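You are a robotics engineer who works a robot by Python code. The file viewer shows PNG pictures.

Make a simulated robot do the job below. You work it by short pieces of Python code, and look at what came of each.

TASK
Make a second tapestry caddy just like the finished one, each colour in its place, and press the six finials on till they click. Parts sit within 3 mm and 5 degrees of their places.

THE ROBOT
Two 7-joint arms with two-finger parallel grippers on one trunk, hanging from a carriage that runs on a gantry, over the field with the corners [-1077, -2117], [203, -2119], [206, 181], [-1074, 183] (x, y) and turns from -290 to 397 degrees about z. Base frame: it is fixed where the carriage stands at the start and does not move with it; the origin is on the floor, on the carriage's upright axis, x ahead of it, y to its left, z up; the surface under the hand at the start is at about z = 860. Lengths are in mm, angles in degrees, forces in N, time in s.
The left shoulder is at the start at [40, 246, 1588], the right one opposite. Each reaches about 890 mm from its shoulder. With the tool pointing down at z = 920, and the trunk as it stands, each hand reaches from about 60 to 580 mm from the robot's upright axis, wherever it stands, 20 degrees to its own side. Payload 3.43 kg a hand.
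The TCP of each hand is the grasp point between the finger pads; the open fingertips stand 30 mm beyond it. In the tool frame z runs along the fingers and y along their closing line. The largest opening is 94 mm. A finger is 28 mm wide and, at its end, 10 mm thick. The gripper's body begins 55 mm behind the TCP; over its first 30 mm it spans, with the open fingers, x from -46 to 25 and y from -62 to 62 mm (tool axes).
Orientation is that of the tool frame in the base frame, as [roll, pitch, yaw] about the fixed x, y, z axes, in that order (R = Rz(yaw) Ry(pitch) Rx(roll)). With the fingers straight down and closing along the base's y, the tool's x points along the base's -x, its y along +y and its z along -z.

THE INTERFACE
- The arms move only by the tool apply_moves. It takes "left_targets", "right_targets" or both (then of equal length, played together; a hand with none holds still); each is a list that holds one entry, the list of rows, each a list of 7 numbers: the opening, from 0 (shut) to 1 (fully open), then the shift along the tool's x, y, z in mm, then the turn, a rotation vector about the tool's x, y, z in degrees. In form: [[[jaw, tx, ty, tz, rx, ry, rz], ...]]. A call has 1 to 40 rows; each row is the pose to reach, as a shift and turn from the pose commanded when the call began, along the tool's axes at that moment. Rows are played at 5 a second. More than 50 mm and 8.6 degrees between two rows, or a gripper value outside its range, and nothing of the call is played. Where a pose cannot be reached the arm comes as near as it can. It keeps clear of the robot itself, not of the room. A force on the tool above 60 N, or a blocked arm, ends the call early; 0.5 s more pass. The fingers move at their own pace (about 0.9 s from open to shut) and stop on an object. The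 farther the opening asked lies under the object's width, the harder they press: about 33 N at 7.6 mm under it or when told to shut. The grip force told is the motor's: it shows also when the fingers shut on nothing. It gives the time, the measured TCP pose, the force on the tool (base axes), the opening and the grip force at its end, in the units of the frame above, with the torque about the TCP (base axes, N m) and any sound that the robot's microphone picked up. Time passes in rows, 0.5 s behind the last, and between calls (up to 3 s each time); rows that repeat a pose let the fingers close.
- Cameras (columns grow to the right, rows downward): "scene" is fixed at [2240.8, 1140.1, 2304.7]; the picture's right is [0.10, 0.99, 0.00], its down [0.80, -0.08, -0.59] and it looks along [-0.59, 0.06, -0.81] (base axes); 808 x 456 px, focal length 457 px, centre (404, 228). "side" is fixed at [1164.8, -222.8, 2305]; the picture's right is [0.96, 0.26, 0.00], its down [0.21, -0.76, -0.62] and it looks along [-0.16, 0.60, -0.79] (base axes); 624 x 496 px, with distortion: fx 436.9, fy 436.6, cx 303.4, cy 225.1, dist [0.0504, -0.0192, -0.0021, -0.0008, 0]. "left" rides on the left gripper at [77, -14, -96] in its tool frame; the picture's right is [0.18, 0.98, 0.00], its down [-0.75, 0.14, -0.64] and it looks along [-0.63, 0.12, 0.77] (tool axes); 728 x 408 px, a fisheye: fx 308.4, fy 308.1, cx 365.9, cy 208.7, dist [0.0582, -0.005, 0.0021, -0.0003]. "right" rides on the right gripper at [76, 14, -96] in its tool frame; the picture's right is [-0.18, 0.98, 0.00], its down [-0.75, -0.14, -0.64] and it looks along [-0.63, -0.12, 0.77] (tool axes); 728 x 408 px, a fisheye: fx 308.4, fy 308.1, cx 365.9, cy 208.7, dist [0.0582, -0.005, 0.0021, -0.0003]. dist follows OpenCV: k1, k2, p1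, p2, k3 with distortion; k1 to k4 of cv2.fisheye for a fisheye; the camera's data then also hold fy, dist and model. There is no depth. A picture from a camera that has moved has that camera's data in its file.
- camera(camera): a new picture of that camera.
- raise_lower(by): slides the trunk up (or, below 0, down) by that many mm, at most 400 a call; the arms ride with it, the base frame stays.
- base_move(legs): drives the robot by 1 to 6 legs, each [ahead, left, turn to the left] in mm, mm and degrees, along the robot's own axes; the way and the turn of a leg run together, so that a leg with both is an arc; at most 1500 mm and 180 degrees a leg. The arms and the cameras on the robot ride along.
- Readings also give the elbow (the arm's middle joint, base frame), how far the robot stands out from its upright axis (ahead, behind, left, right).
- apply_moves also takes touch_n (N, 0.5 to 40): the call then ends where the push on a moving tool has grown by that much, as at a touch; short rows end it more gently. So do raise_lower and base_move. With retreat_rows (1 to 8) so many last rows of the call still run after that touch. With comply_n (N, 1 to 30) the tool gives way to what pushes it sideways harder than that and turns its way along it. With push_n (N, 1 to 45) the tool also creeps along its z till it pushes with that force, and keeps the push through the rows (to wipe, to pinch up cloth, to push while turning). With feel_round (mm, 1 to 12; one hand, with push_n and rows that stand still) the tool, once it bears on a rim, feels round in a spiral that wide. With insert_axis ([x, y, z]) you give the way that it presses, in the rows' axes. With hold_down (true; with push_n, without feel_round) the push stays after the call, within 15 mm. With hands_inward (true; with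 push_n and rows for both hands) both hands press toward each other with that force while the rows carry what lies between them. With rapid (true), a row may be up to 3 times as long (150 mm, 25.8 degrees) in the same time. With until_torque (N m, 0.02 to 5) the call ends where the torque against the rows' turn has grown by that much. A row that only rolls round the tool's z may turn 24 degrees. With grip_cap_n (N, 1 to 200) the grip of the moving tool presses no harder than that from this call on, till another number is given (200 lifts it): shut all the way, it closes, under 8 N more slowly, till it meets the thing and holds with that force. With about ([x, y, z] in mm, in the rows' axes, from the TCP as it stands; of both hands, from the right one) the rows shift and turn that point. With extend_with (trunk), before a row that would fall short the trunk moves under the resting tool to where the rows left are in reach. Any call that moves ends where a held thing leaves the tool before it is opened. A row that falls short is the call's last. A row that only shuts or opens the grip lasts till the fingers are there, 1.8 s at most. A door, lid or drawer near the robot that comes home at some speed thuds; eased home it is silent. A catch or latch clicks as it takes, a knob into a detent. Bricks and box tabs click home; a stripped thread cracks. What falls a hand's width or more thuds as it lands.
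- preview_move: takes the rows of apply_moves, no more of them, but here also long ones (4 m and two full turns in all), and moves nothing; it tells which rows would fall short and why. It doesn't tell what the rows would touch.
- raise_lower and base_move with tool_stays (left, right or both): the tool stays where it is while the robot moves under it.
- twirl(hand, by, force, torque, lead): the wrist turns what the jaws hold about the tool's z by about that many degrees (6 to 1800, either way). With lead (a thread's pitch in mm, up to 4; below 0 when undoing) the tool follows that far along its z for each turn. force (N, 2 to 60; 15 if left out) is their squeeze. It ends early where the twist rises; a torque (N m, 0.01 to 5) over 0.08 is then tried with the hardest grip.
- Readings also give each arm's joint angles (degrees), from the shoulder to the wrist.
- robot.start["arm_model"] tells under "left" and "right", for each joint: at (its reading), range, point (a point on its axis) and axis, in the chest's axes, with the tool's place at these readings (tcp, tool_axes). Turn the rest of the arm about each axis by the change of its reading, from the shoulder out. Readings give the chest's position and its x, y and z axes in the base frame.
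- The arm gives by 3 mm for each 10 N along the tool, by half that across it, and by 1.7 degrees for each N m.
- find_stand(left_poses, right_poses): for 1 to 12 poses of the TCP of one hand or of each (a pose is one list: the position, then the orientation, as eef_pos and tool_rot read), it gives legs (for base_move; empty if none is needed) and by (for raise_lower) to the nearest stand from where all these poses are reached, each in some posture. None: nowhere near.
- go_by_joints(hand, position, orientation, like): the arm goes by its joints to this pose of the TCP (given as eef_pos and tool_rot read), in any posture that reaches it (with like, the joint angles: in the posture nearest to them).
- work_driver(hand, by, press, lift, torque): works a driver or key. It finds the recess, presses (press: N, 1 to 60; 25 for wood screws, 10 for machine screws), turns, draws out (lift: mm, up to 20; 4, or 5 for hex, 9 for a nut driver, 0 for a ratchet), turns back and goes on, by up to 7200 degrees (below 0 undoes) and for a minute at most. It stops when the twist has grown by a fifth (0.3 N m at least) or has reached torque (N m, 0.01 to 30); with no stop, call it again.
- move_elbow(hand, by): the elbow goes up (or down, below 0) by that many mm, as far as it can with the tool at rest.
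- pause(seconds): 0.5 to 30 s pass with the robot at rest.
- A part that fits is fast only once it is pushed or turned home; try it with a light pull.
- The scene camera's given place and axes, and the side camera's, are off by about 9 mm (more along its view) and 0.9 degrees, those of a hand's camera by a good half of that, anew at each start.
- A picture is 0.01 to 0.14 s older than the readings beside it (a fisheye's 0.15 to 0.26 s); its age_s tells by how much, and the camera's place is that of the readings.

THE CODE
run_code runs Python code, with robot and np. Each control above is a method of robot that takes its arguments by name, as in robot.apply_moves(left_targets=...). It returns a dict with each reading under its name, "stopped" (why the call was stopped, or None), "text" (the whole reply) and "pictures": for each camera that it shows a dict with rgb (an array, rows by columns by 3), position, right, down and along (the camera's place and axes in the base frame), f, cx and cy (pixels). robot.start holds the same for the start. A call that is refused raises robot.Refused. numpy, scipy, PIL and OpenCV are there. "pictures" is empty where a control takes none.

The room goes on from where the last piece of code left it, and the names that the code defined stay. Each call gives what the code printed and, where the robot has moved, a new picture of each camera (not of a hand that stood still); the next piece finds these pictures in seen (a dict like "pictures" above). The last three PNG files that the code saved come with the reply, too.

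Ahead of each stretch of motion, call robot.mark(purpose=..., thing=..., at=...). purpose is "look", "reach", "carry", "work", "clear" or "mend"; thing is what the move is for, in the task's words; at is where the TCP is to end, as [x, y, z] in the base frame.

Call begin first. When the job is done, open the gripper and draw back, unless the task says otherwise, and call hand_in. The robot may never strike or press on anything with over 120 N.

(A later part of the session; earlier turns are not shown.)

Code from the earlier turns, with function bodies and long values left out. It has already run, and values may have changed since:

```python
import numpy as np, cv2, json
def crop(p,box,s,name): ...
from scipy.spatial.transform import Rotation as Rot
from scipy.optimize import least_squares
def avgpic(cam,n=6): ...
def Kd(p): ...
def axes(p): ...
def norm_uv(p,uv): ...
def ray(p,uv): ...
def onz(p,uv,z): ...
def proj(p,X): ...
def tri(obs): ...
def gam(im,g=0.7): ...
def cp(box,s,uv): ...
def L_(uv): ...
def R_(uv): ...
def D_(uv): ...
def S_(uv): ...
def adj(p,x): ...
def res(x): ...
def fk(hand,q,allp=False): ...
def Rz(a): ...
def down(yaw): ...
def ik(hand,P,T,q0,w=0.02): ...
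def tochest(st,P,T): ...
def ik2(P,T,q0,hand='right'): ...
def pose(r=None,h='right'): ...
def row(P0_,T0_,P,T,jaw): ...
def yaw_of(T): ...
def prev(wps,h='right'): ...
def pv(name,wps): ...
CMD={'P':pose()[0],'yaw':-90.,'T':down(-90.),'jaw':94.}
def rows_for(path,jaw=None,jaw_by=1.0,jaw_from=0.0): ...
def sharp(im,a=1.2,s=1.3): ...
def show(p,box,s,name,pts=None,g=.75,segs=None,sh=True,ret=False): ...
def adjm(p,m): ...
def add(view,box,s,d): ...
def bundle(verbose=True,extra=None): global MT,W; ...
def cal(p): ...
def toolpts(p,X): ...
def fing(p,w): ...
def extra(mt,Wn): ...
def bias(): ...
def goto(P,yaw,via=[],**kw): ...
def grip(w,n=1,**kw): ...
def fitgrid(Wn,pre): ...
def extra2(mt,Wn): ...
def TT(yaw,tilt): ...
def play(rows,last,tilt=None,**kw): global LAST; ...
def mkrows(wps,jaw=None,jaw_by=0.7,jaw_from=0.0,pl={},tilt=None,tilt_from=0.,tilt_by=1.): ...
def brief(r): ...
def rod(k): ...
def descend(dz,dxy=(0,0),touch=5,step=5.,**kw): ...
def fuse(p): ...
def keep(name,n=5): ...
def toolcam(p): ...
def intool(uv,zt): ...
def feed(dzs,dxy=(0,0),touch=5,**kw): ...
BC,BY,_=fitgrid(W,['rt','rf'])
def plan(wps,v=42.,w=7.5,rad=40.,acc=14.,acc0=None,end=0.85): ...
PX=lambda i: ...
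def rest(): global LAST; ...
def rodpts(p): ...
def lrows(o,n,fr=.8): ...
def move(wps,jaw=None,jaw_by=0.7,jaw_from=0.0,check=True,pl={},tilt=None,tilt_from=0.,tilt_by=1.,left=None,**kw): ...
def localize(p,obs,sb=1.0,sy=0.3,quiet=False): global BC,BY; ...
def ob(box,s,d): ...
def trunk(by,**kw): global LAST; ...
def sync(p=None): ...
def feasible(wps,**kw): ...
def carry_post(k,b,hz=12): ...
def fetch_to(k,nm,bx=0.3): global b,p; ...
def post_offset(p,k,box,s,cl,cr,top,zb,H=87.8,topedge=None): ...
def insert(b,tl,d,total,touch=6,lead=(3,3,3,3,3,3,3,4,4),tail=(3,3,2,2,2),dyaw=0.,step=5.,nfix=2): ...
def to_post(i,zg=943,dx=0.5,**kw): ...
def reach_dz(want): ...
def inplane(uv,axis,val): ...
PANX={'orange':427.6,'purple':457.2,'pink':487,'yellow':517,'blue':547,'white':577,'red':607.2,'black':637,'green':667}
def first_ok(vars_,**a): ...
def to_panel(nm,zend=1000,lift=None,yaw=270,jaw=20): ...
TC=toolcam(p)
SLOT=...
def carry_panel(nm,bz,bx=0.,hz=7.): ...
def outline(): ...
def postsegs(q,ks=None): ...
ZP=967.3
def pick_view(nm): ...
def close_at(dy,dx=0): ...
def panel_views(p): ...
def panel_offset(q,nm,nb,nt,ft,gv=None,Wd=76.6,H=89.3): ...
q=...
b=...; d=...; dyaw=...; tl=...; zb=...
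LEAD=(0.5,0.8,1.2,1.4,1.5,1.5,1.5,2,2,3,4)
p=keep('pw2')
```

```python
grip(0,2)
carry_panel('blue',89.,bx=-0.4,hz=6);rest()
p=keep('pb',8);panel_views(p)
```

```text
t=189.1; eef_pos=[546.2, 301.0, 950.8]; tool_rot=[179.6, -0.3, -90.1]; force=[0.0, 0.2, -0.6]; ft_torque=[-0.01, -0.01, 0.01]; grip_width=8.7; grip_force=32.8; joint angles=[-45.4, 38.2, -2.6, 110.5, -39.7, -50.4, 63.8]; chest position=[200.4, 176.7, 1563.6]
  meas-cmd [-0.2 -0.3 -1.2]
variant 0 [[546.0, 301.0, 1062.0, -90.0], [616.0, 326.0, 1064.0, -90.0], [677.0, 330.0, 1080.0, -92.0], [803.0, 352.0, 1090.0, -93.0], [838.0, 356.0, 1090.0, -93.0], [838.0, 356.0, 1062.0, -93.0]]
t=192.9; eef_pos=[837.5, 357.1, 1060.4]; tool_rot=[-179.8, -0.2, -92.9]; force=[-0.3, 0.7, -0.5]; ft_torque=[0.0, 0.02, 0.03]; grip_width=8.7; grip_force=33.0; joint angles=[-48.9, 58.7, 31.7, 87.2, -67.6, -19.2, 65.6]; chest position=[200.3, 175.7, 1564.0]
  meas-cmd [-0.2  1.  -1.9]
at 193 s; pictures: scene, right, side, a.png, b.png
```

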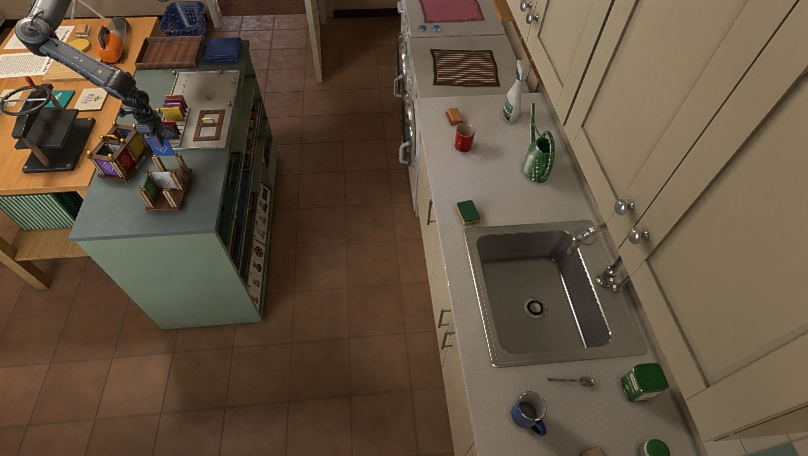

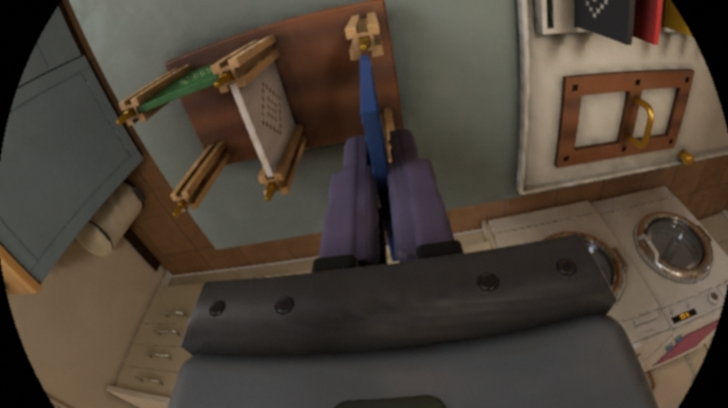

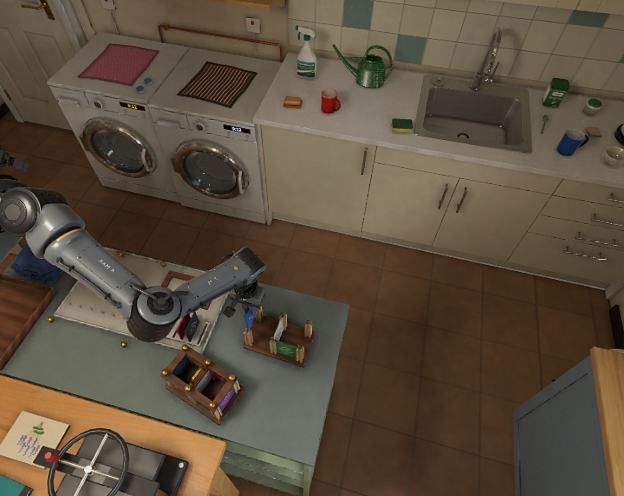

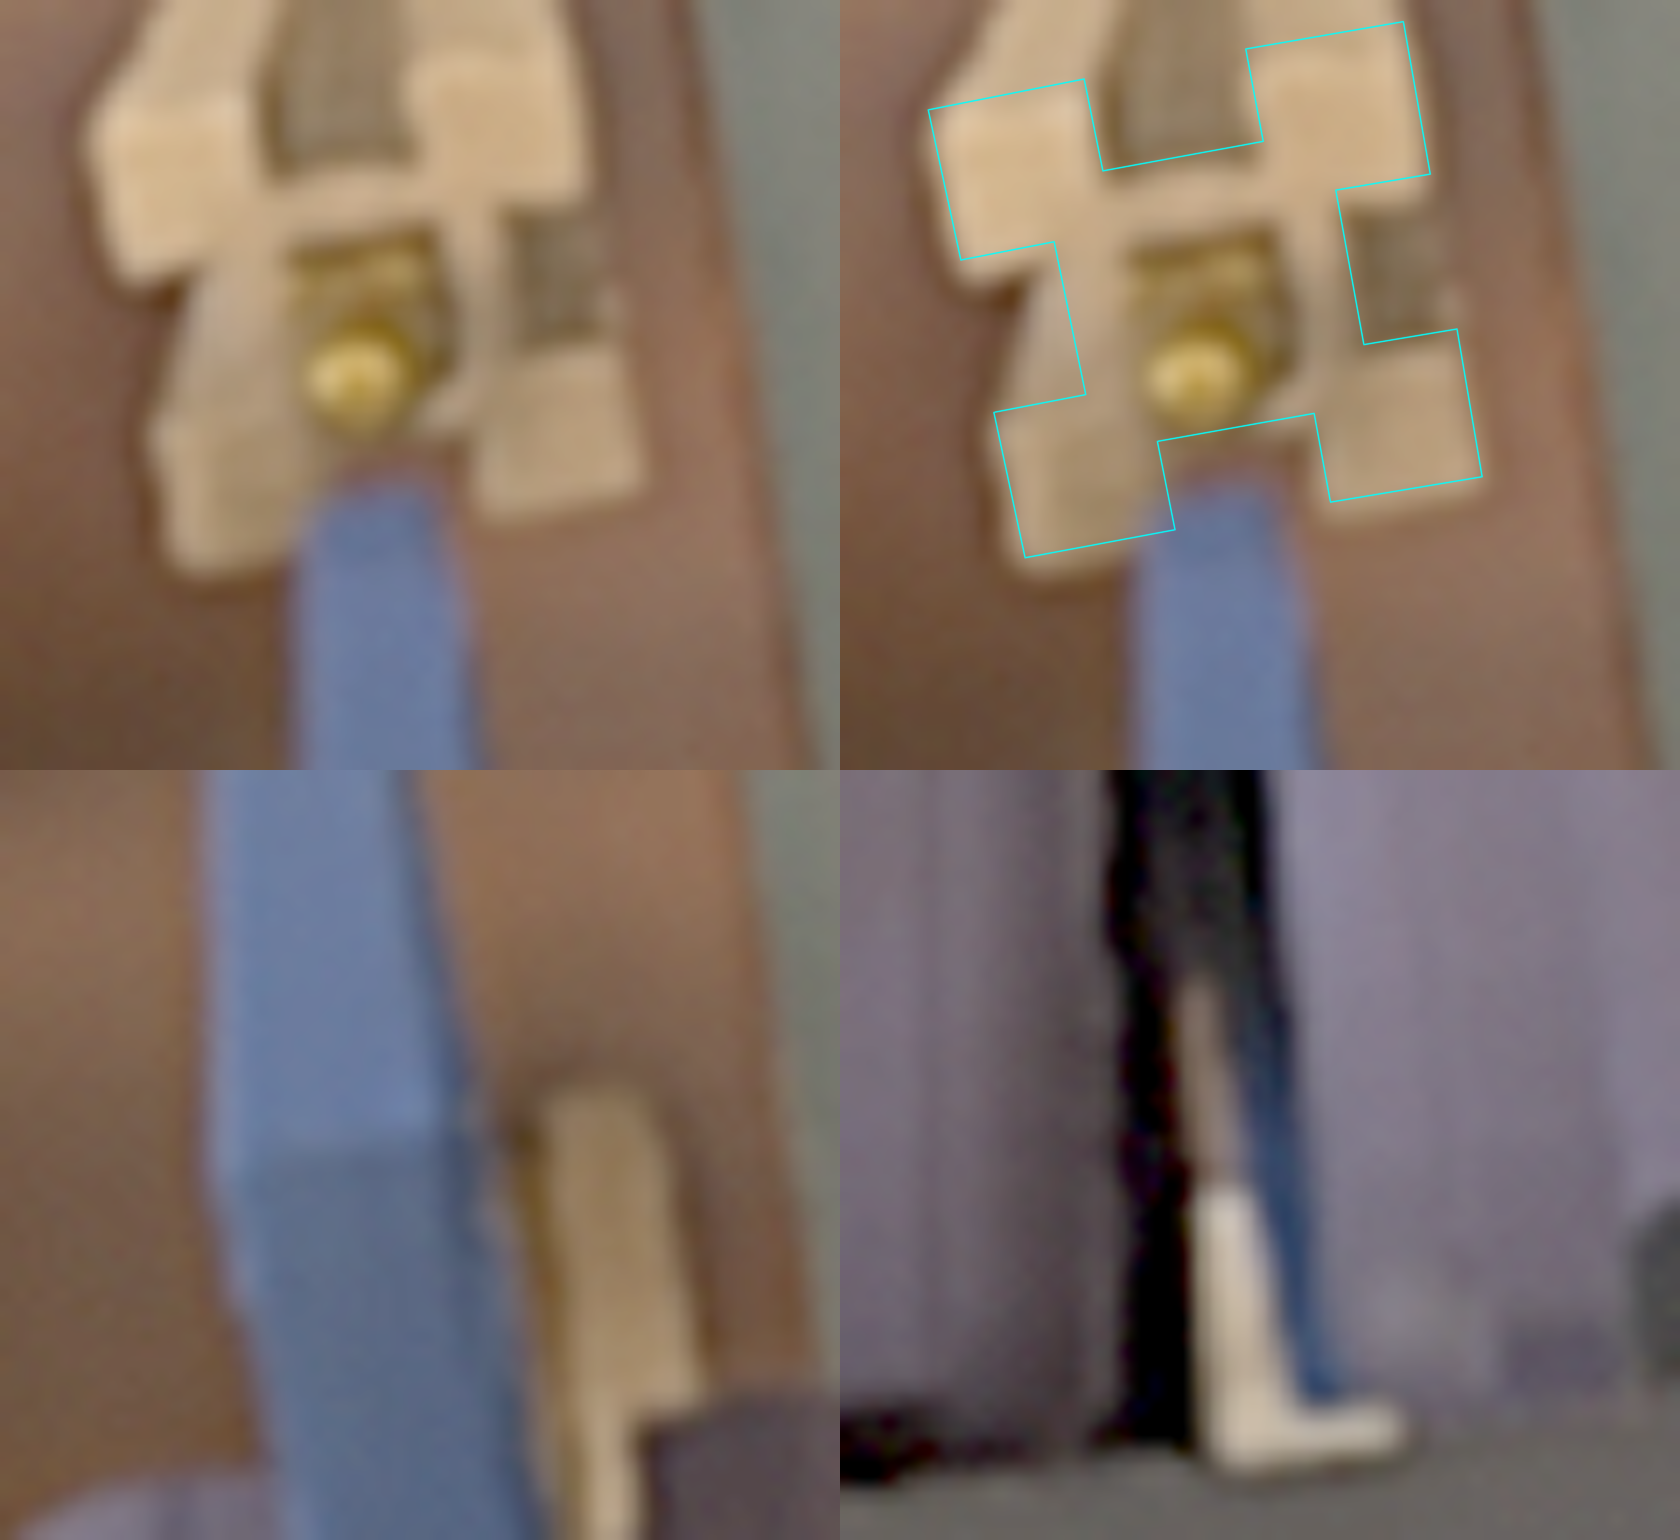

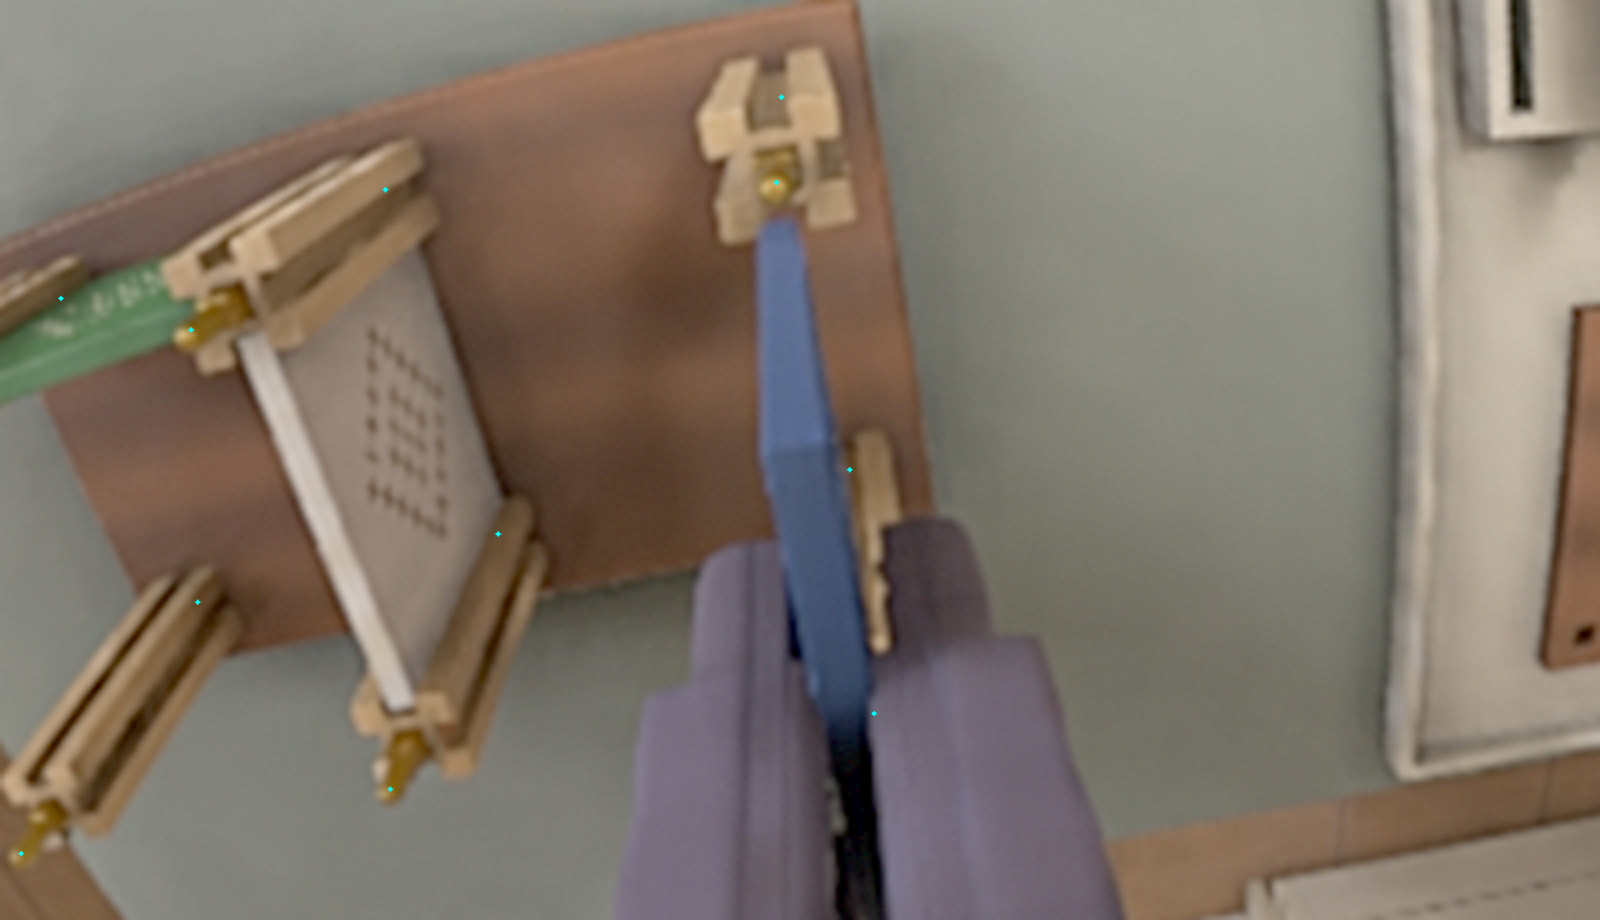

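```python
q=localize(p,ob((170,0),4,{'tx0y0':(775,188),'tx1y0':(188,336),'tx1y1':(390,791),'tx2y1':(22,855)}),sb=2)
b,tl,d,dyaw,zb=panel_offset(q,'blue',[(305,505),(433,478)],[(218,1170),(445,1130)],(1303,1408),gv=[(310,462),(467,434)])
if np.hypot(*d)<2.5 and abs(dyaw)<1.5:
    e=insert(b,np.r_[tl[:2]*.8,0],d,zb-877+4,lead=LEAD,touch=4.5,dyaw=dyaw*.7)
    p=keep('pb2');show(p,(30,0,580,290),3,'a.png',g=.55,pts=rodpts(p))
```

```text
pose fix [-0.01 -0.01  0.06  0.01 -0.02 -0.  ] base shift [0.4  0.74 0.01] -> [928.  352.4] -3.12 resid px [-0.1 -0.1  0.5 -0.3 -0.1  0.3 -0.2  0.3]
in hand [-1.2   0.77 -0.11  1.19  0.33 -0.47  5.36] res 1.2 
 panel near [37.6  -1.39 88.94] far [-38.99  -0.77  89.39] 
 groove near [38.41 -0.32 94.2 ] far [-39.59  -0.63  93.83]
 groove near, seen [38.25 -0.45 94.2 ]
 shift in tool [0.05 0.56 0.  ] turn -0.64 tilt [-1.19 -0.32  0.  ] gap 5.0
t=200.0; eef_pos=[837.2, 355.3, 965.5]; tool_rot=[179.1, 0.3, -93.4]; force=[-0.8, -0.6, 0.7]; ft_torque=[-0.05, 0.02, -0.01]; grip_width=8.7; grip_force=33.2; joint angles=[-31.8, 55.8, 10.3, 69.8, -56.1, -17.5, 54.8]; chest position=[200.4, 175.7, 1563.5]
  >> stopped in row 30 (right hand): the force on the tool changed by as much as was asked; the commanded pose now lies on the row's line, as far along as the tool got ["stopped in row 30 (right hand): the force on the tool changed by as much as was asked; the commanded pose now lies on the row's line, as far along as the tool got"]
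  (command reset to the measured place; was off by [-1.4 -0.3  2.3] )
lower end now [836.9 356.5 876.3]
at 200 s; pictures: scene, right, side, a.png
```

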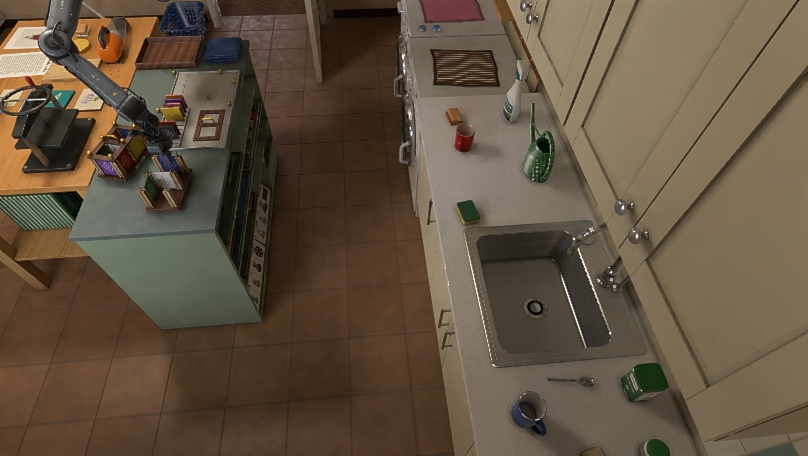

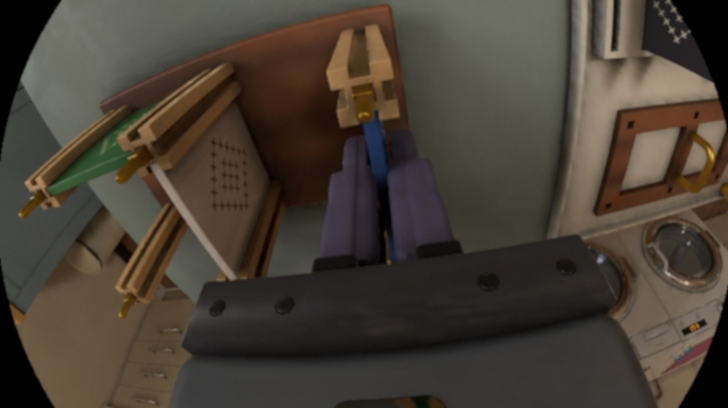

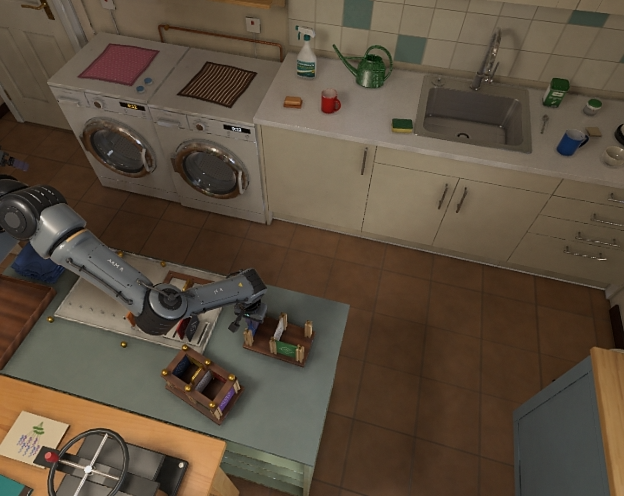

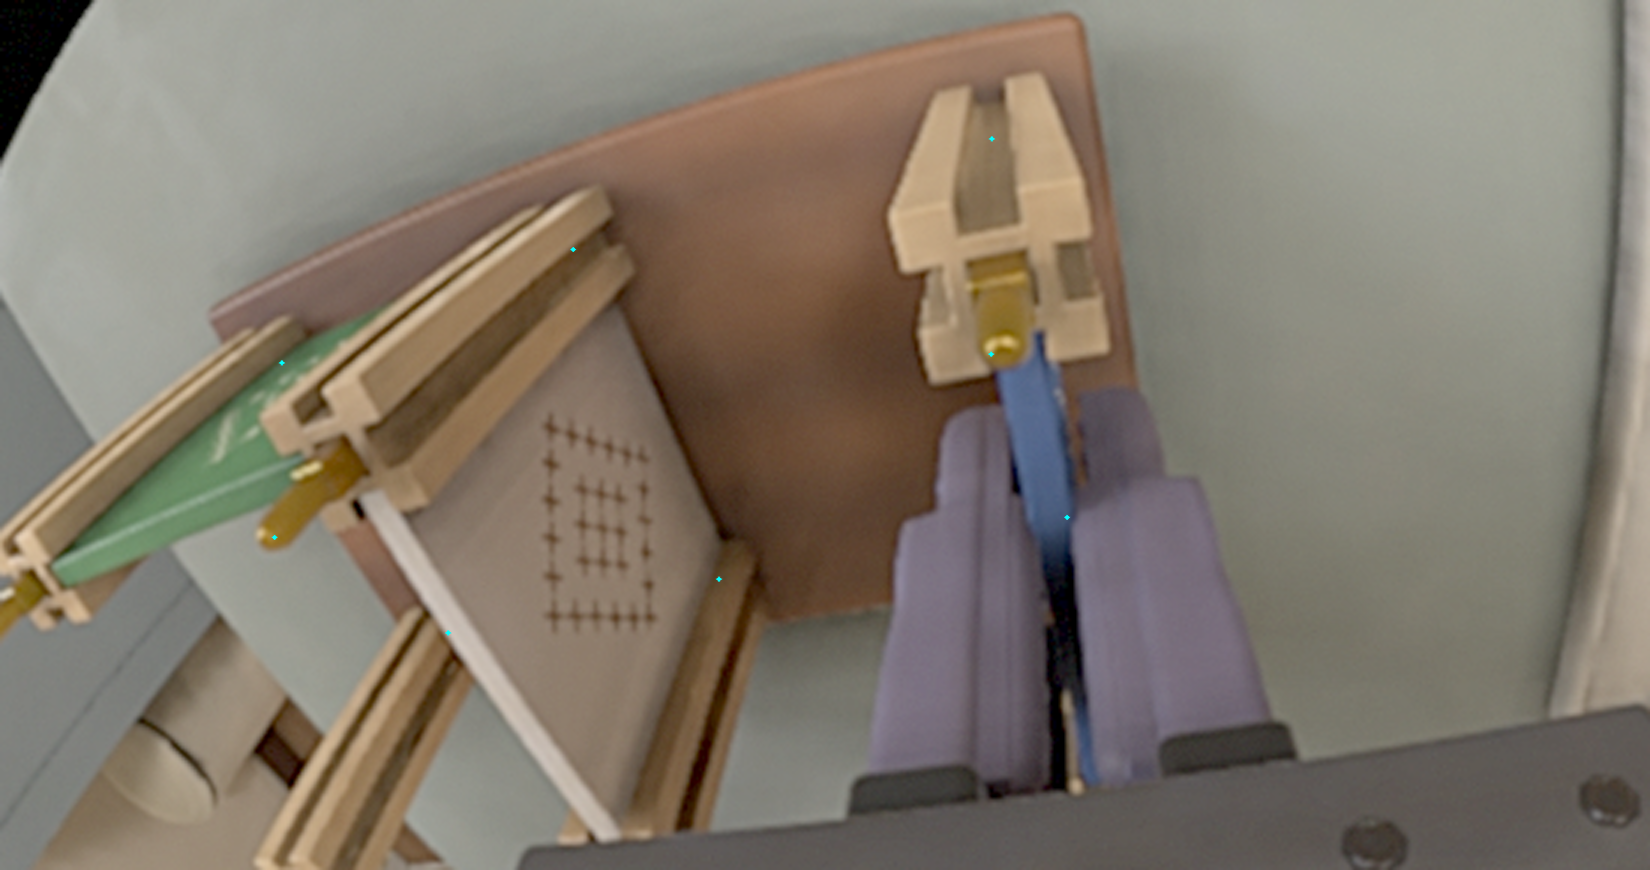

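```python
robot.mark(purpose="clear",thing="blue panel in its grooves",at=[838,356,1040])
grip(20)
PANX['yellow']=516.4;PANY=301.8
to_panel('yellow',zend=952,lift=1042)
g0=pick_view('yellow')
```

```text
t=200.7; eef_pos=[837.2, 355.4, 965.5]; tool_rot=[179.1, 0.3, -93.4]; force=[0.4, 0.2, -0.7]; ft_torque=[-0.02, 0.03, 0.01]; grip_width=20.0; grip_force=0.1; joint angles=[-31.7, 55.8, 10.3, 69.8, -56.1, -17.5, 54.8]; chest position=[200.4, 175.7, 1563.5]
  meas-cmd [-1.4 -0.2  0. ]
variant 0 [[839.0, 356.0, 1042.0, -94.0], [694.0, 340.0, 1040.0, -92.0], [566.0, 325.0, 1015.0, -90.0], [516.0, 302.0, 1000.0, -90.0], [516.0, 302.0, 952.0, -90.0]]
t=203.9; eef_pos=[517.3, 303.8, 952.2]; tool_rot=[179.7, -0.1, -90.1]; force=[0.5, -0.4, 0.4]; ft_torque=[-0.04, -0.02, 0.0]; grip_width=20.0; grip_force=0.0; joint angles=[-43.8, 38.0, -7.6, 112.2, -36.8, -53.6, 64.7]; chest position=[200.4, 175.7, 1563.5]
  meas-cmd [0.9 2.  0.2]
at 204 s; pictures: scene, right, side, c.png
```

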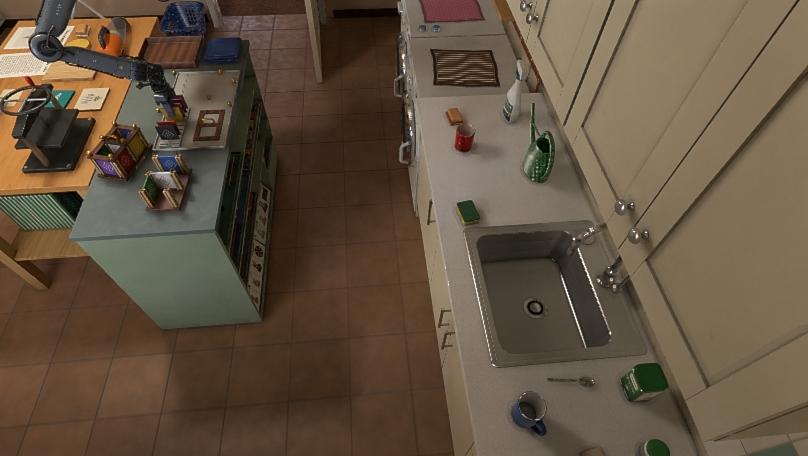

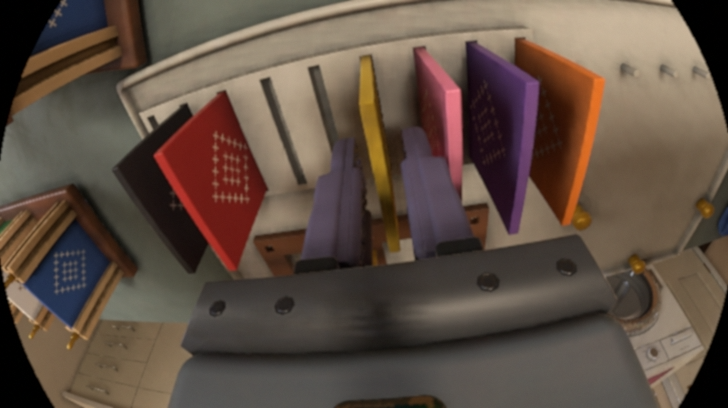

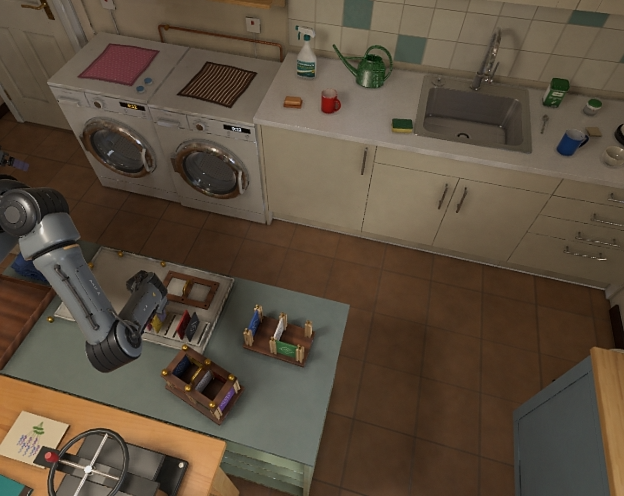

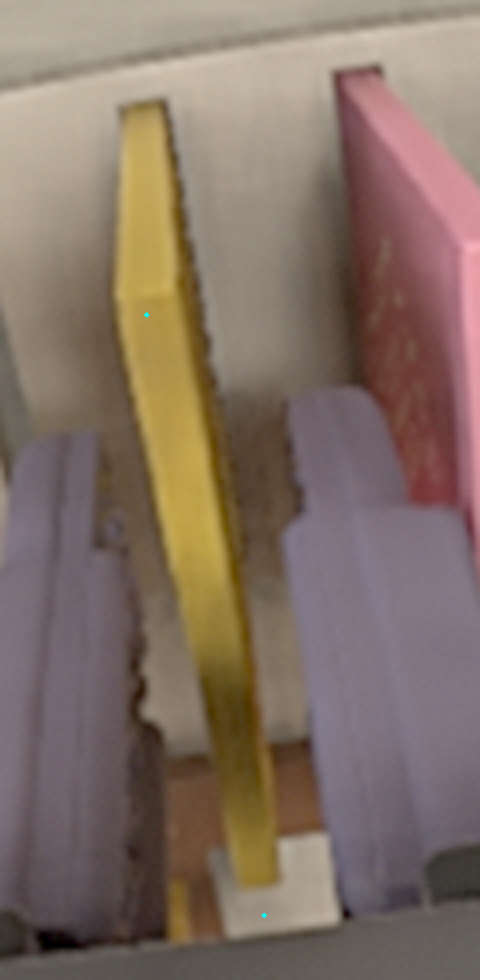

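```python
def carry_panel(nm,bz,bx=0.,hz=6.,yaws=None):
    a,c_=SLOT[nm];mid=(rod(a)+rod(c_))/2;side=a[3]==c_[3]
    c=CMD['P'].copy();y0=CMD['yaw'];V=[]
    for yv in (330,380,430,480):
      for yb in (yaws or ((360,180) if side else (270,))):
        yaw=yb+BY;yaw=y0+(yaw-y0+180)%360-180
        tg=np.r_[mid,ZP+hz]-down(yaw)@[bx,0,bz];zc=986.5+bz+12
        for f in (.5,.25,.75):
            xm=c[0]*.55+tg[0]*.45
            w=[(c[0],c[1],951+bz+22,y0)]
            if c[0]<560: w.append((c[0]+70,.5*(c[1]+yv)+10,951+bz+24,y0+(yaw-y0)*f*.3))
            w+=[(max(xm,c[0]+90),yv,zc-8,y0+(yaw-y0)*f),(tg[0]-35,tg[1]*.85+yv*.15,zc+3,yaw),(tg[0],tg[1],zc+3,yaw),(tg[0],tg[1],tg[2],yaw)]
            V.append((w,dict(v=46,rad=[18]+[50]*(len(w)-4)+[17,11],acc=6,acc0=6)))
    robot.mark(purpose="carry",thing=nm+" panel into its grooves",at=[float(mid[0]),float(mid[1]),float(877.5+bz)])
    wps,pl=first_ok(V);return move(wps,pl=pl)
print(intool([cp((330,30),4,(147,296)),cp((330,30),4,(258,885))],1).round(1))
grip(0,2)
carry_panel('yellow',90.,bx=1.5);rest()
p=keep('py',8);panel_views(p)
```

```text
[[ 39.5   0.3   1. ]
 [-33.9  -0.1   1. ]]
t=204.9; eef_pos=[517.2, 303.8, 952.1]; tool_rot=[179.7, -0.1, -90.1]; force=[-0.2, -0.6, 0.4]; ft_torque=[0.0, -0.01, 0.0]; grip_width=9.0; grip_force=33.1; joint angles=[-43.7, 38.0, -7.6, 112.2, -36.8, -53.6, 64.7]; chest position=[200.3, 175.7, 1563.5]
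  meas-cmd [0.8 2.  0.1]
variant 0 [[516.0, 302.0, 1063.0, -90.0], [586.0, 326.0, 1065.0, -77.0], [682.0, 330.0, 1080.0, -47.0], [849.0, 389.0, 1092.0, -3.0], [884.0, 400.0, 1092.0, -3.0], [884.0, 400.0, 1063.0, -3.0]]
t=209.9; eef_pos=[884.2, 399.6, 1063.2]; tool_rot=[179.8, 0.2, -3.3]; force=[0.1, 0.1, -0.2]; ft_torque=[0.0, -0.01, -0.02]; grip_width=9.0; grip_force=33.6; joint angles=[-38.7, 72.7, 13.3, 74.2, -61.1, -6.0, -21.7]; chest position=[199.8, 175.8, 1563.5]
  meas-cmd [ 0.2 -0.2 -0.1]
at 210 s; pictures: scene, right, side, a.png, b.png
```

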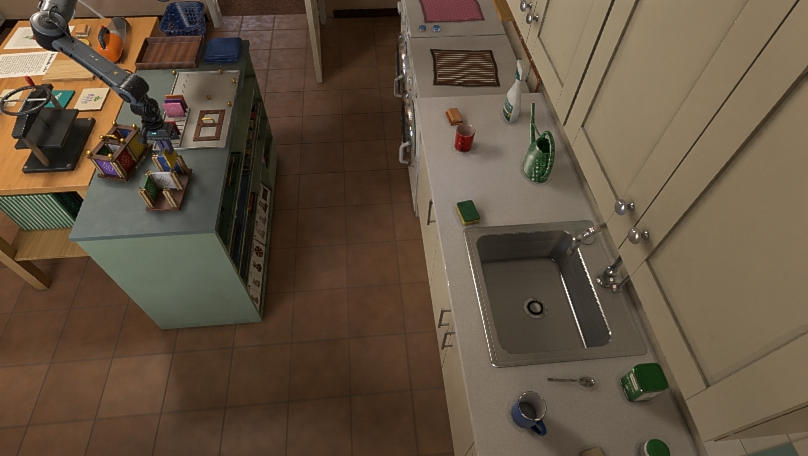

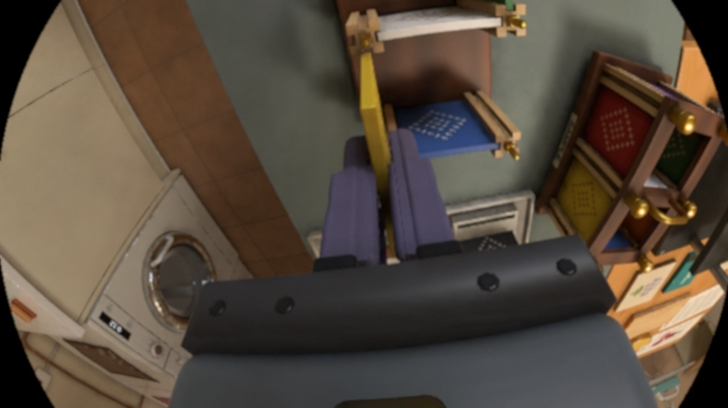

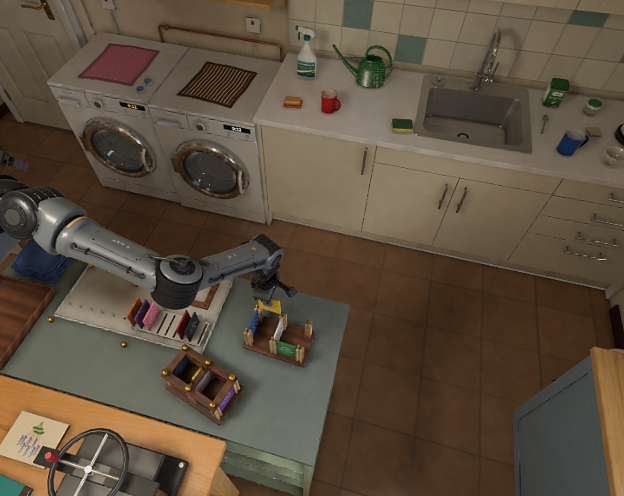

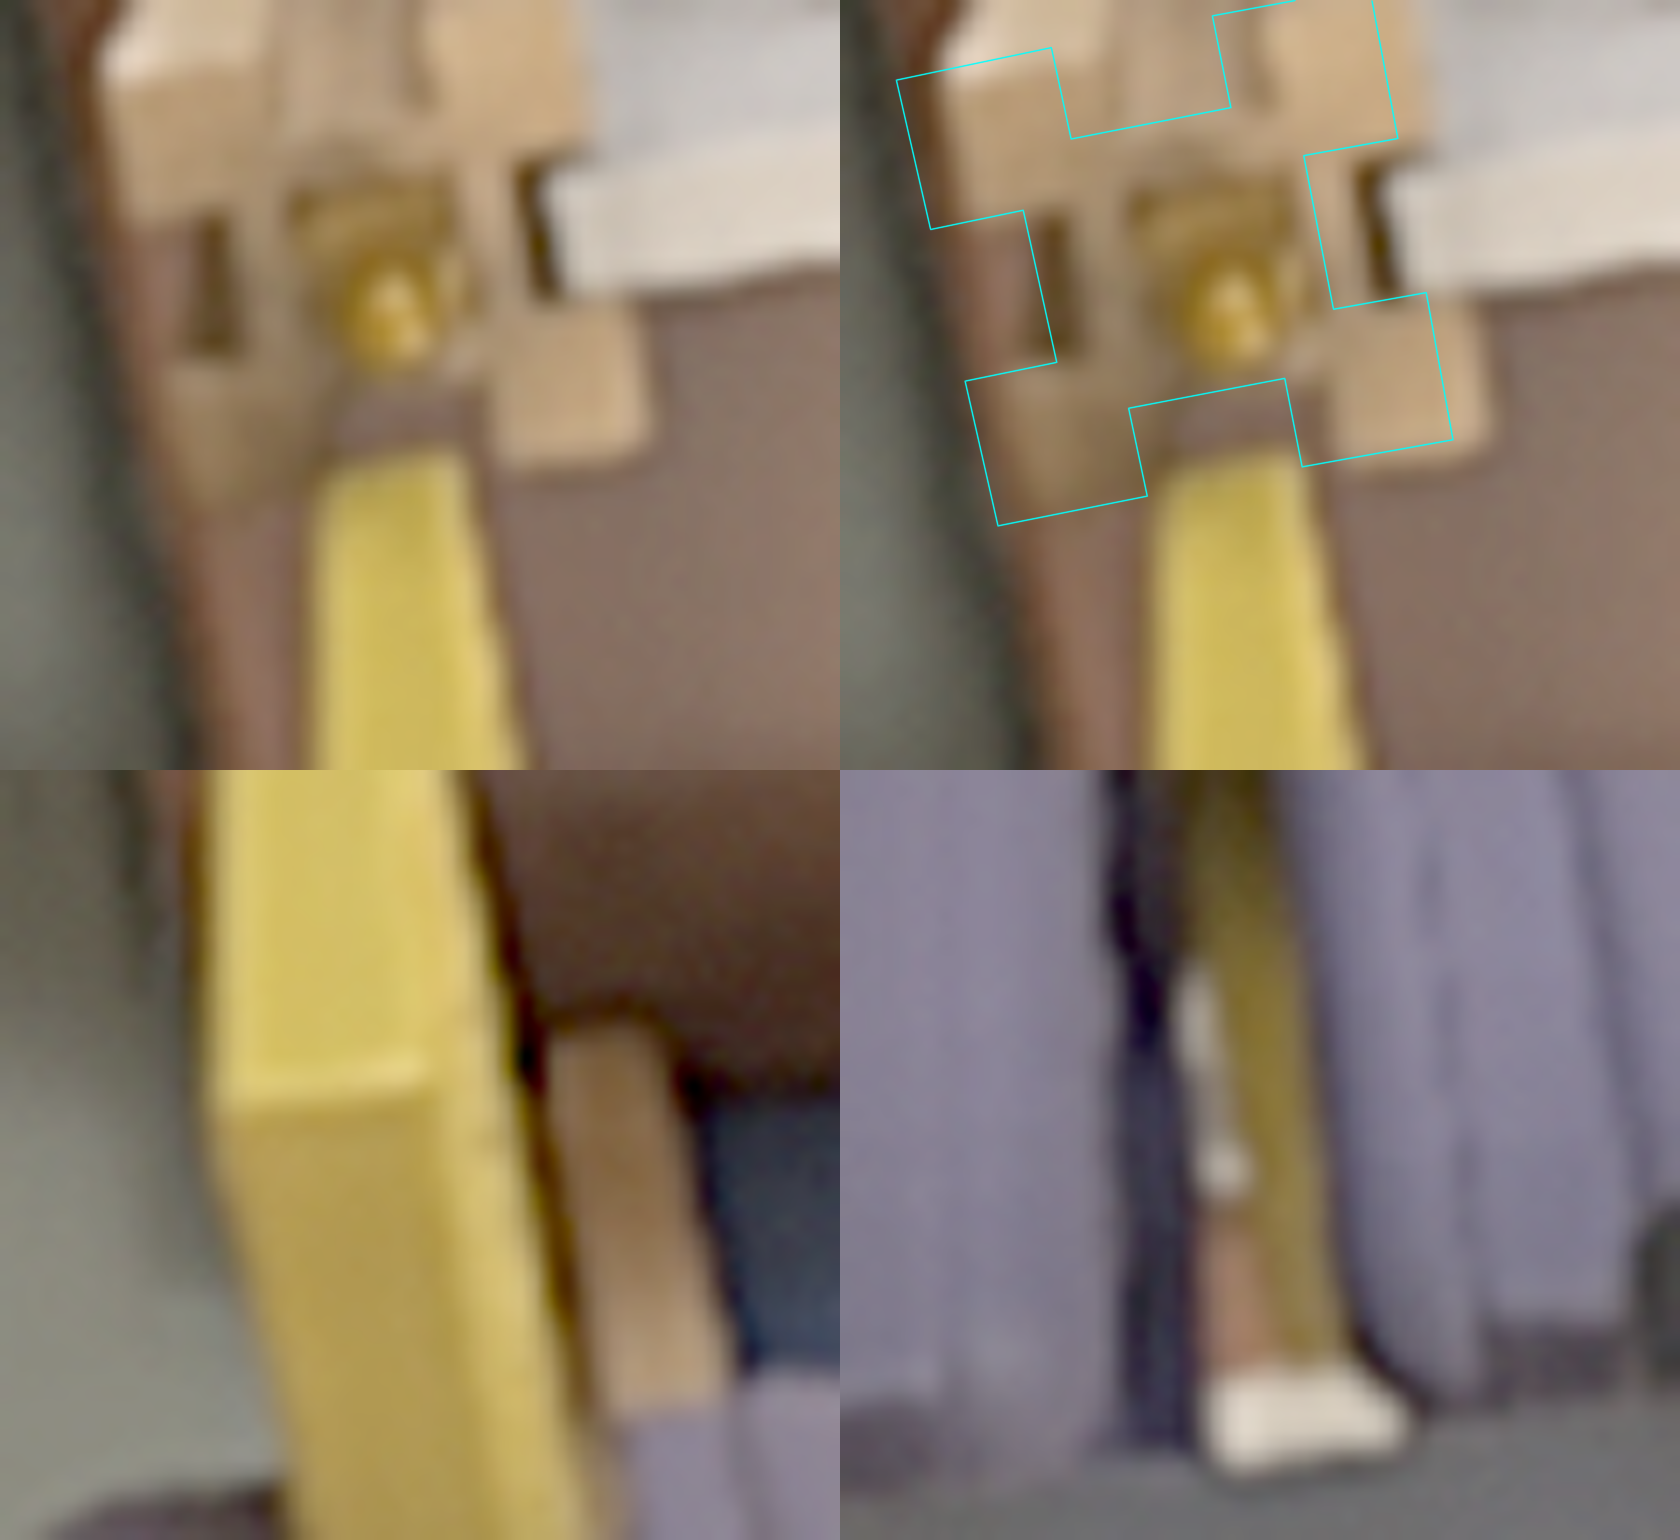

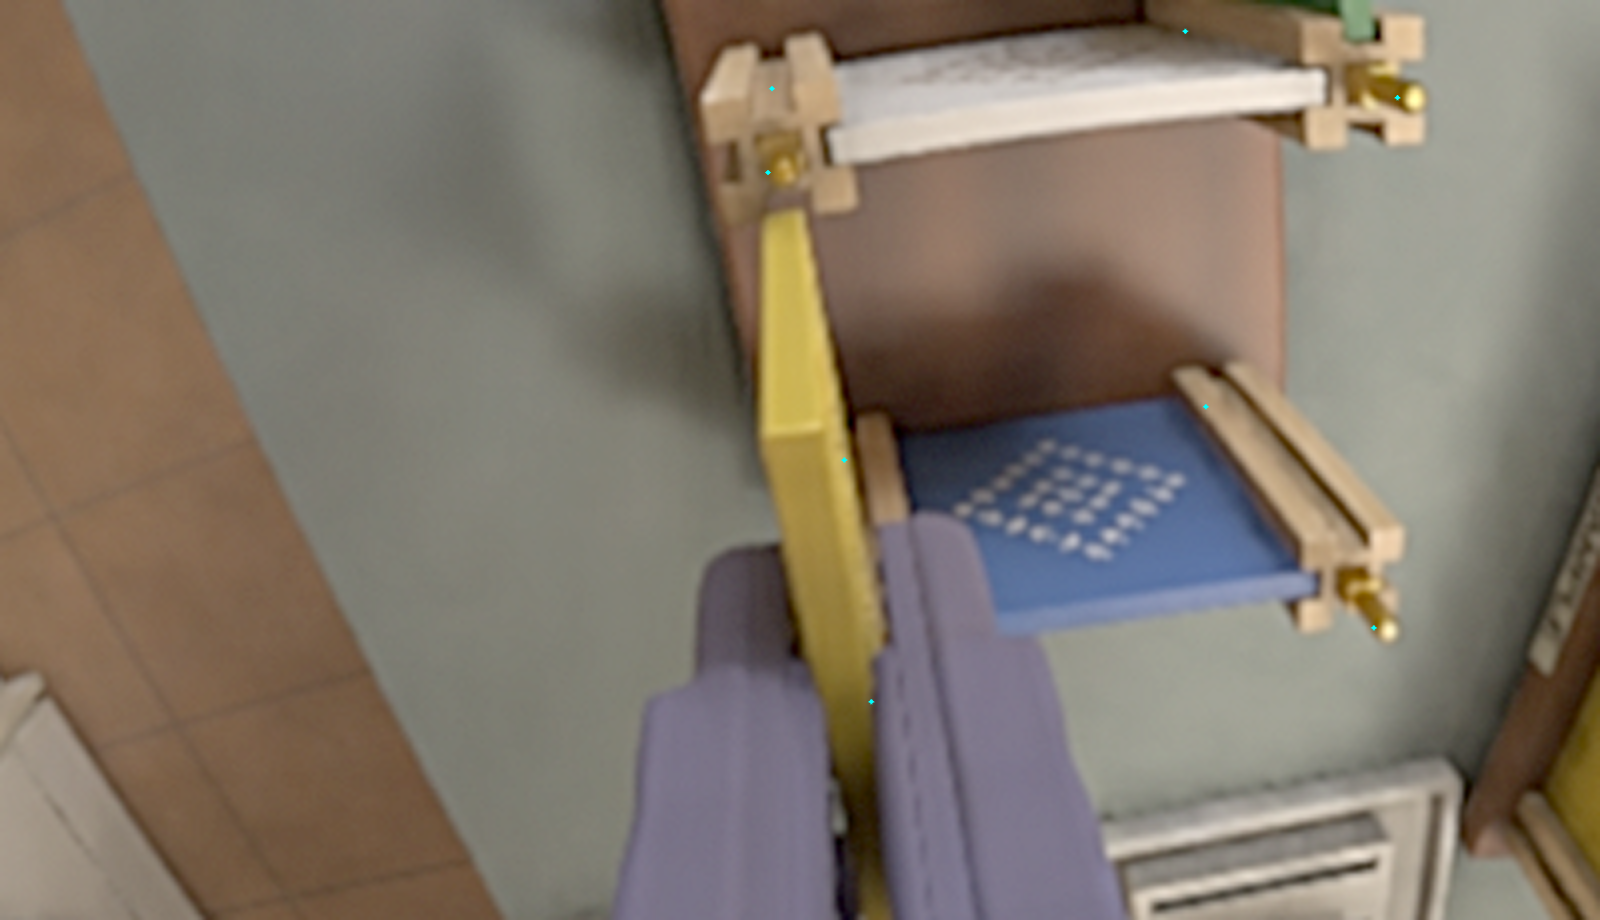

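```python
q=localize(p,ob((170,0),4,{'tx1y1':(783,168),'tx1y0':(1409,97),'tx0y0':(1385,628)}),sb=2)
b,tl,d,dyaw,zb=panel_offset(q,'yellow',[(325,478),(460,448)],[(212,1115),(440,1075)],(1287,1370),gv=[(330,402),(485,378)])
if np.hypot(*d)<2.5 and abs(dyaw)<1.5:
    e=insert(b,np.r_[tl[:2]*.8,0],d,zb-877+4,lead=LEAD,touch=4.5,dyaw=dyaw*.7)
    p=keep('py2');show(p,(178,0,728,290),3,'a.png',g=.55,pts=rodpts(p))
```

```text
pose fix [ 0.    0.02 -0.    0.   -0.01  0.  ] base shift [-0.06 -2.05 -0.06] -> [927.9 350.3] -3.18 resid px [-0.2  0.2  0.4  0.  -0.2 -0.3]
in hand [-0.14  0.66  0.71  0.49  0.19 -0.21  5.49] res 1.6 
 panel near [38.45 -0.24 89.88] far [-3.815e+01  4.000e-02  9.013e+01] 
 groove near [40.73  1.09 95.17] far [-37.27   1.41  95.36]
 groove near, seen [40.43  0.79 95.17]
 shift in tool [1.48 1.25 0.  ] turn 0.18 tilt [-0.49 -0.19  0.  ] gap 5.2
t=217.1; eef_pos=[886.1, 399.5, 965.7]; tool_rot=[179.8, 0.1, -2.9]; force=[-0.3, 0.5, 0.9]; ft_torque=[0.01, -0.02, 0.02]; grip_width=9.0; grip_force=33.2; joint angles=[-10.5, 62.0, -11.3, 53.0, -56.0, -9.2, -36.7]; chest position=[199.7, 175.7, 1563.4]
  >> stopped in row 30 (right hand): the force on the tool changed by as much as was asked; the commanded pose now lies on the row's line, as far along as the tool got ["stopped in row 30 (right hand): the force on the tool changed by as much as was asked; the commanded pose now lies on the row's line, as far along as the tool got"]
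  (command reset to the measured place; was off by [0.4 0.4 2. ] )
lower end now [886.1 399.3 875.7]
at 217 s; pictures: scene, right, side, a.png
```

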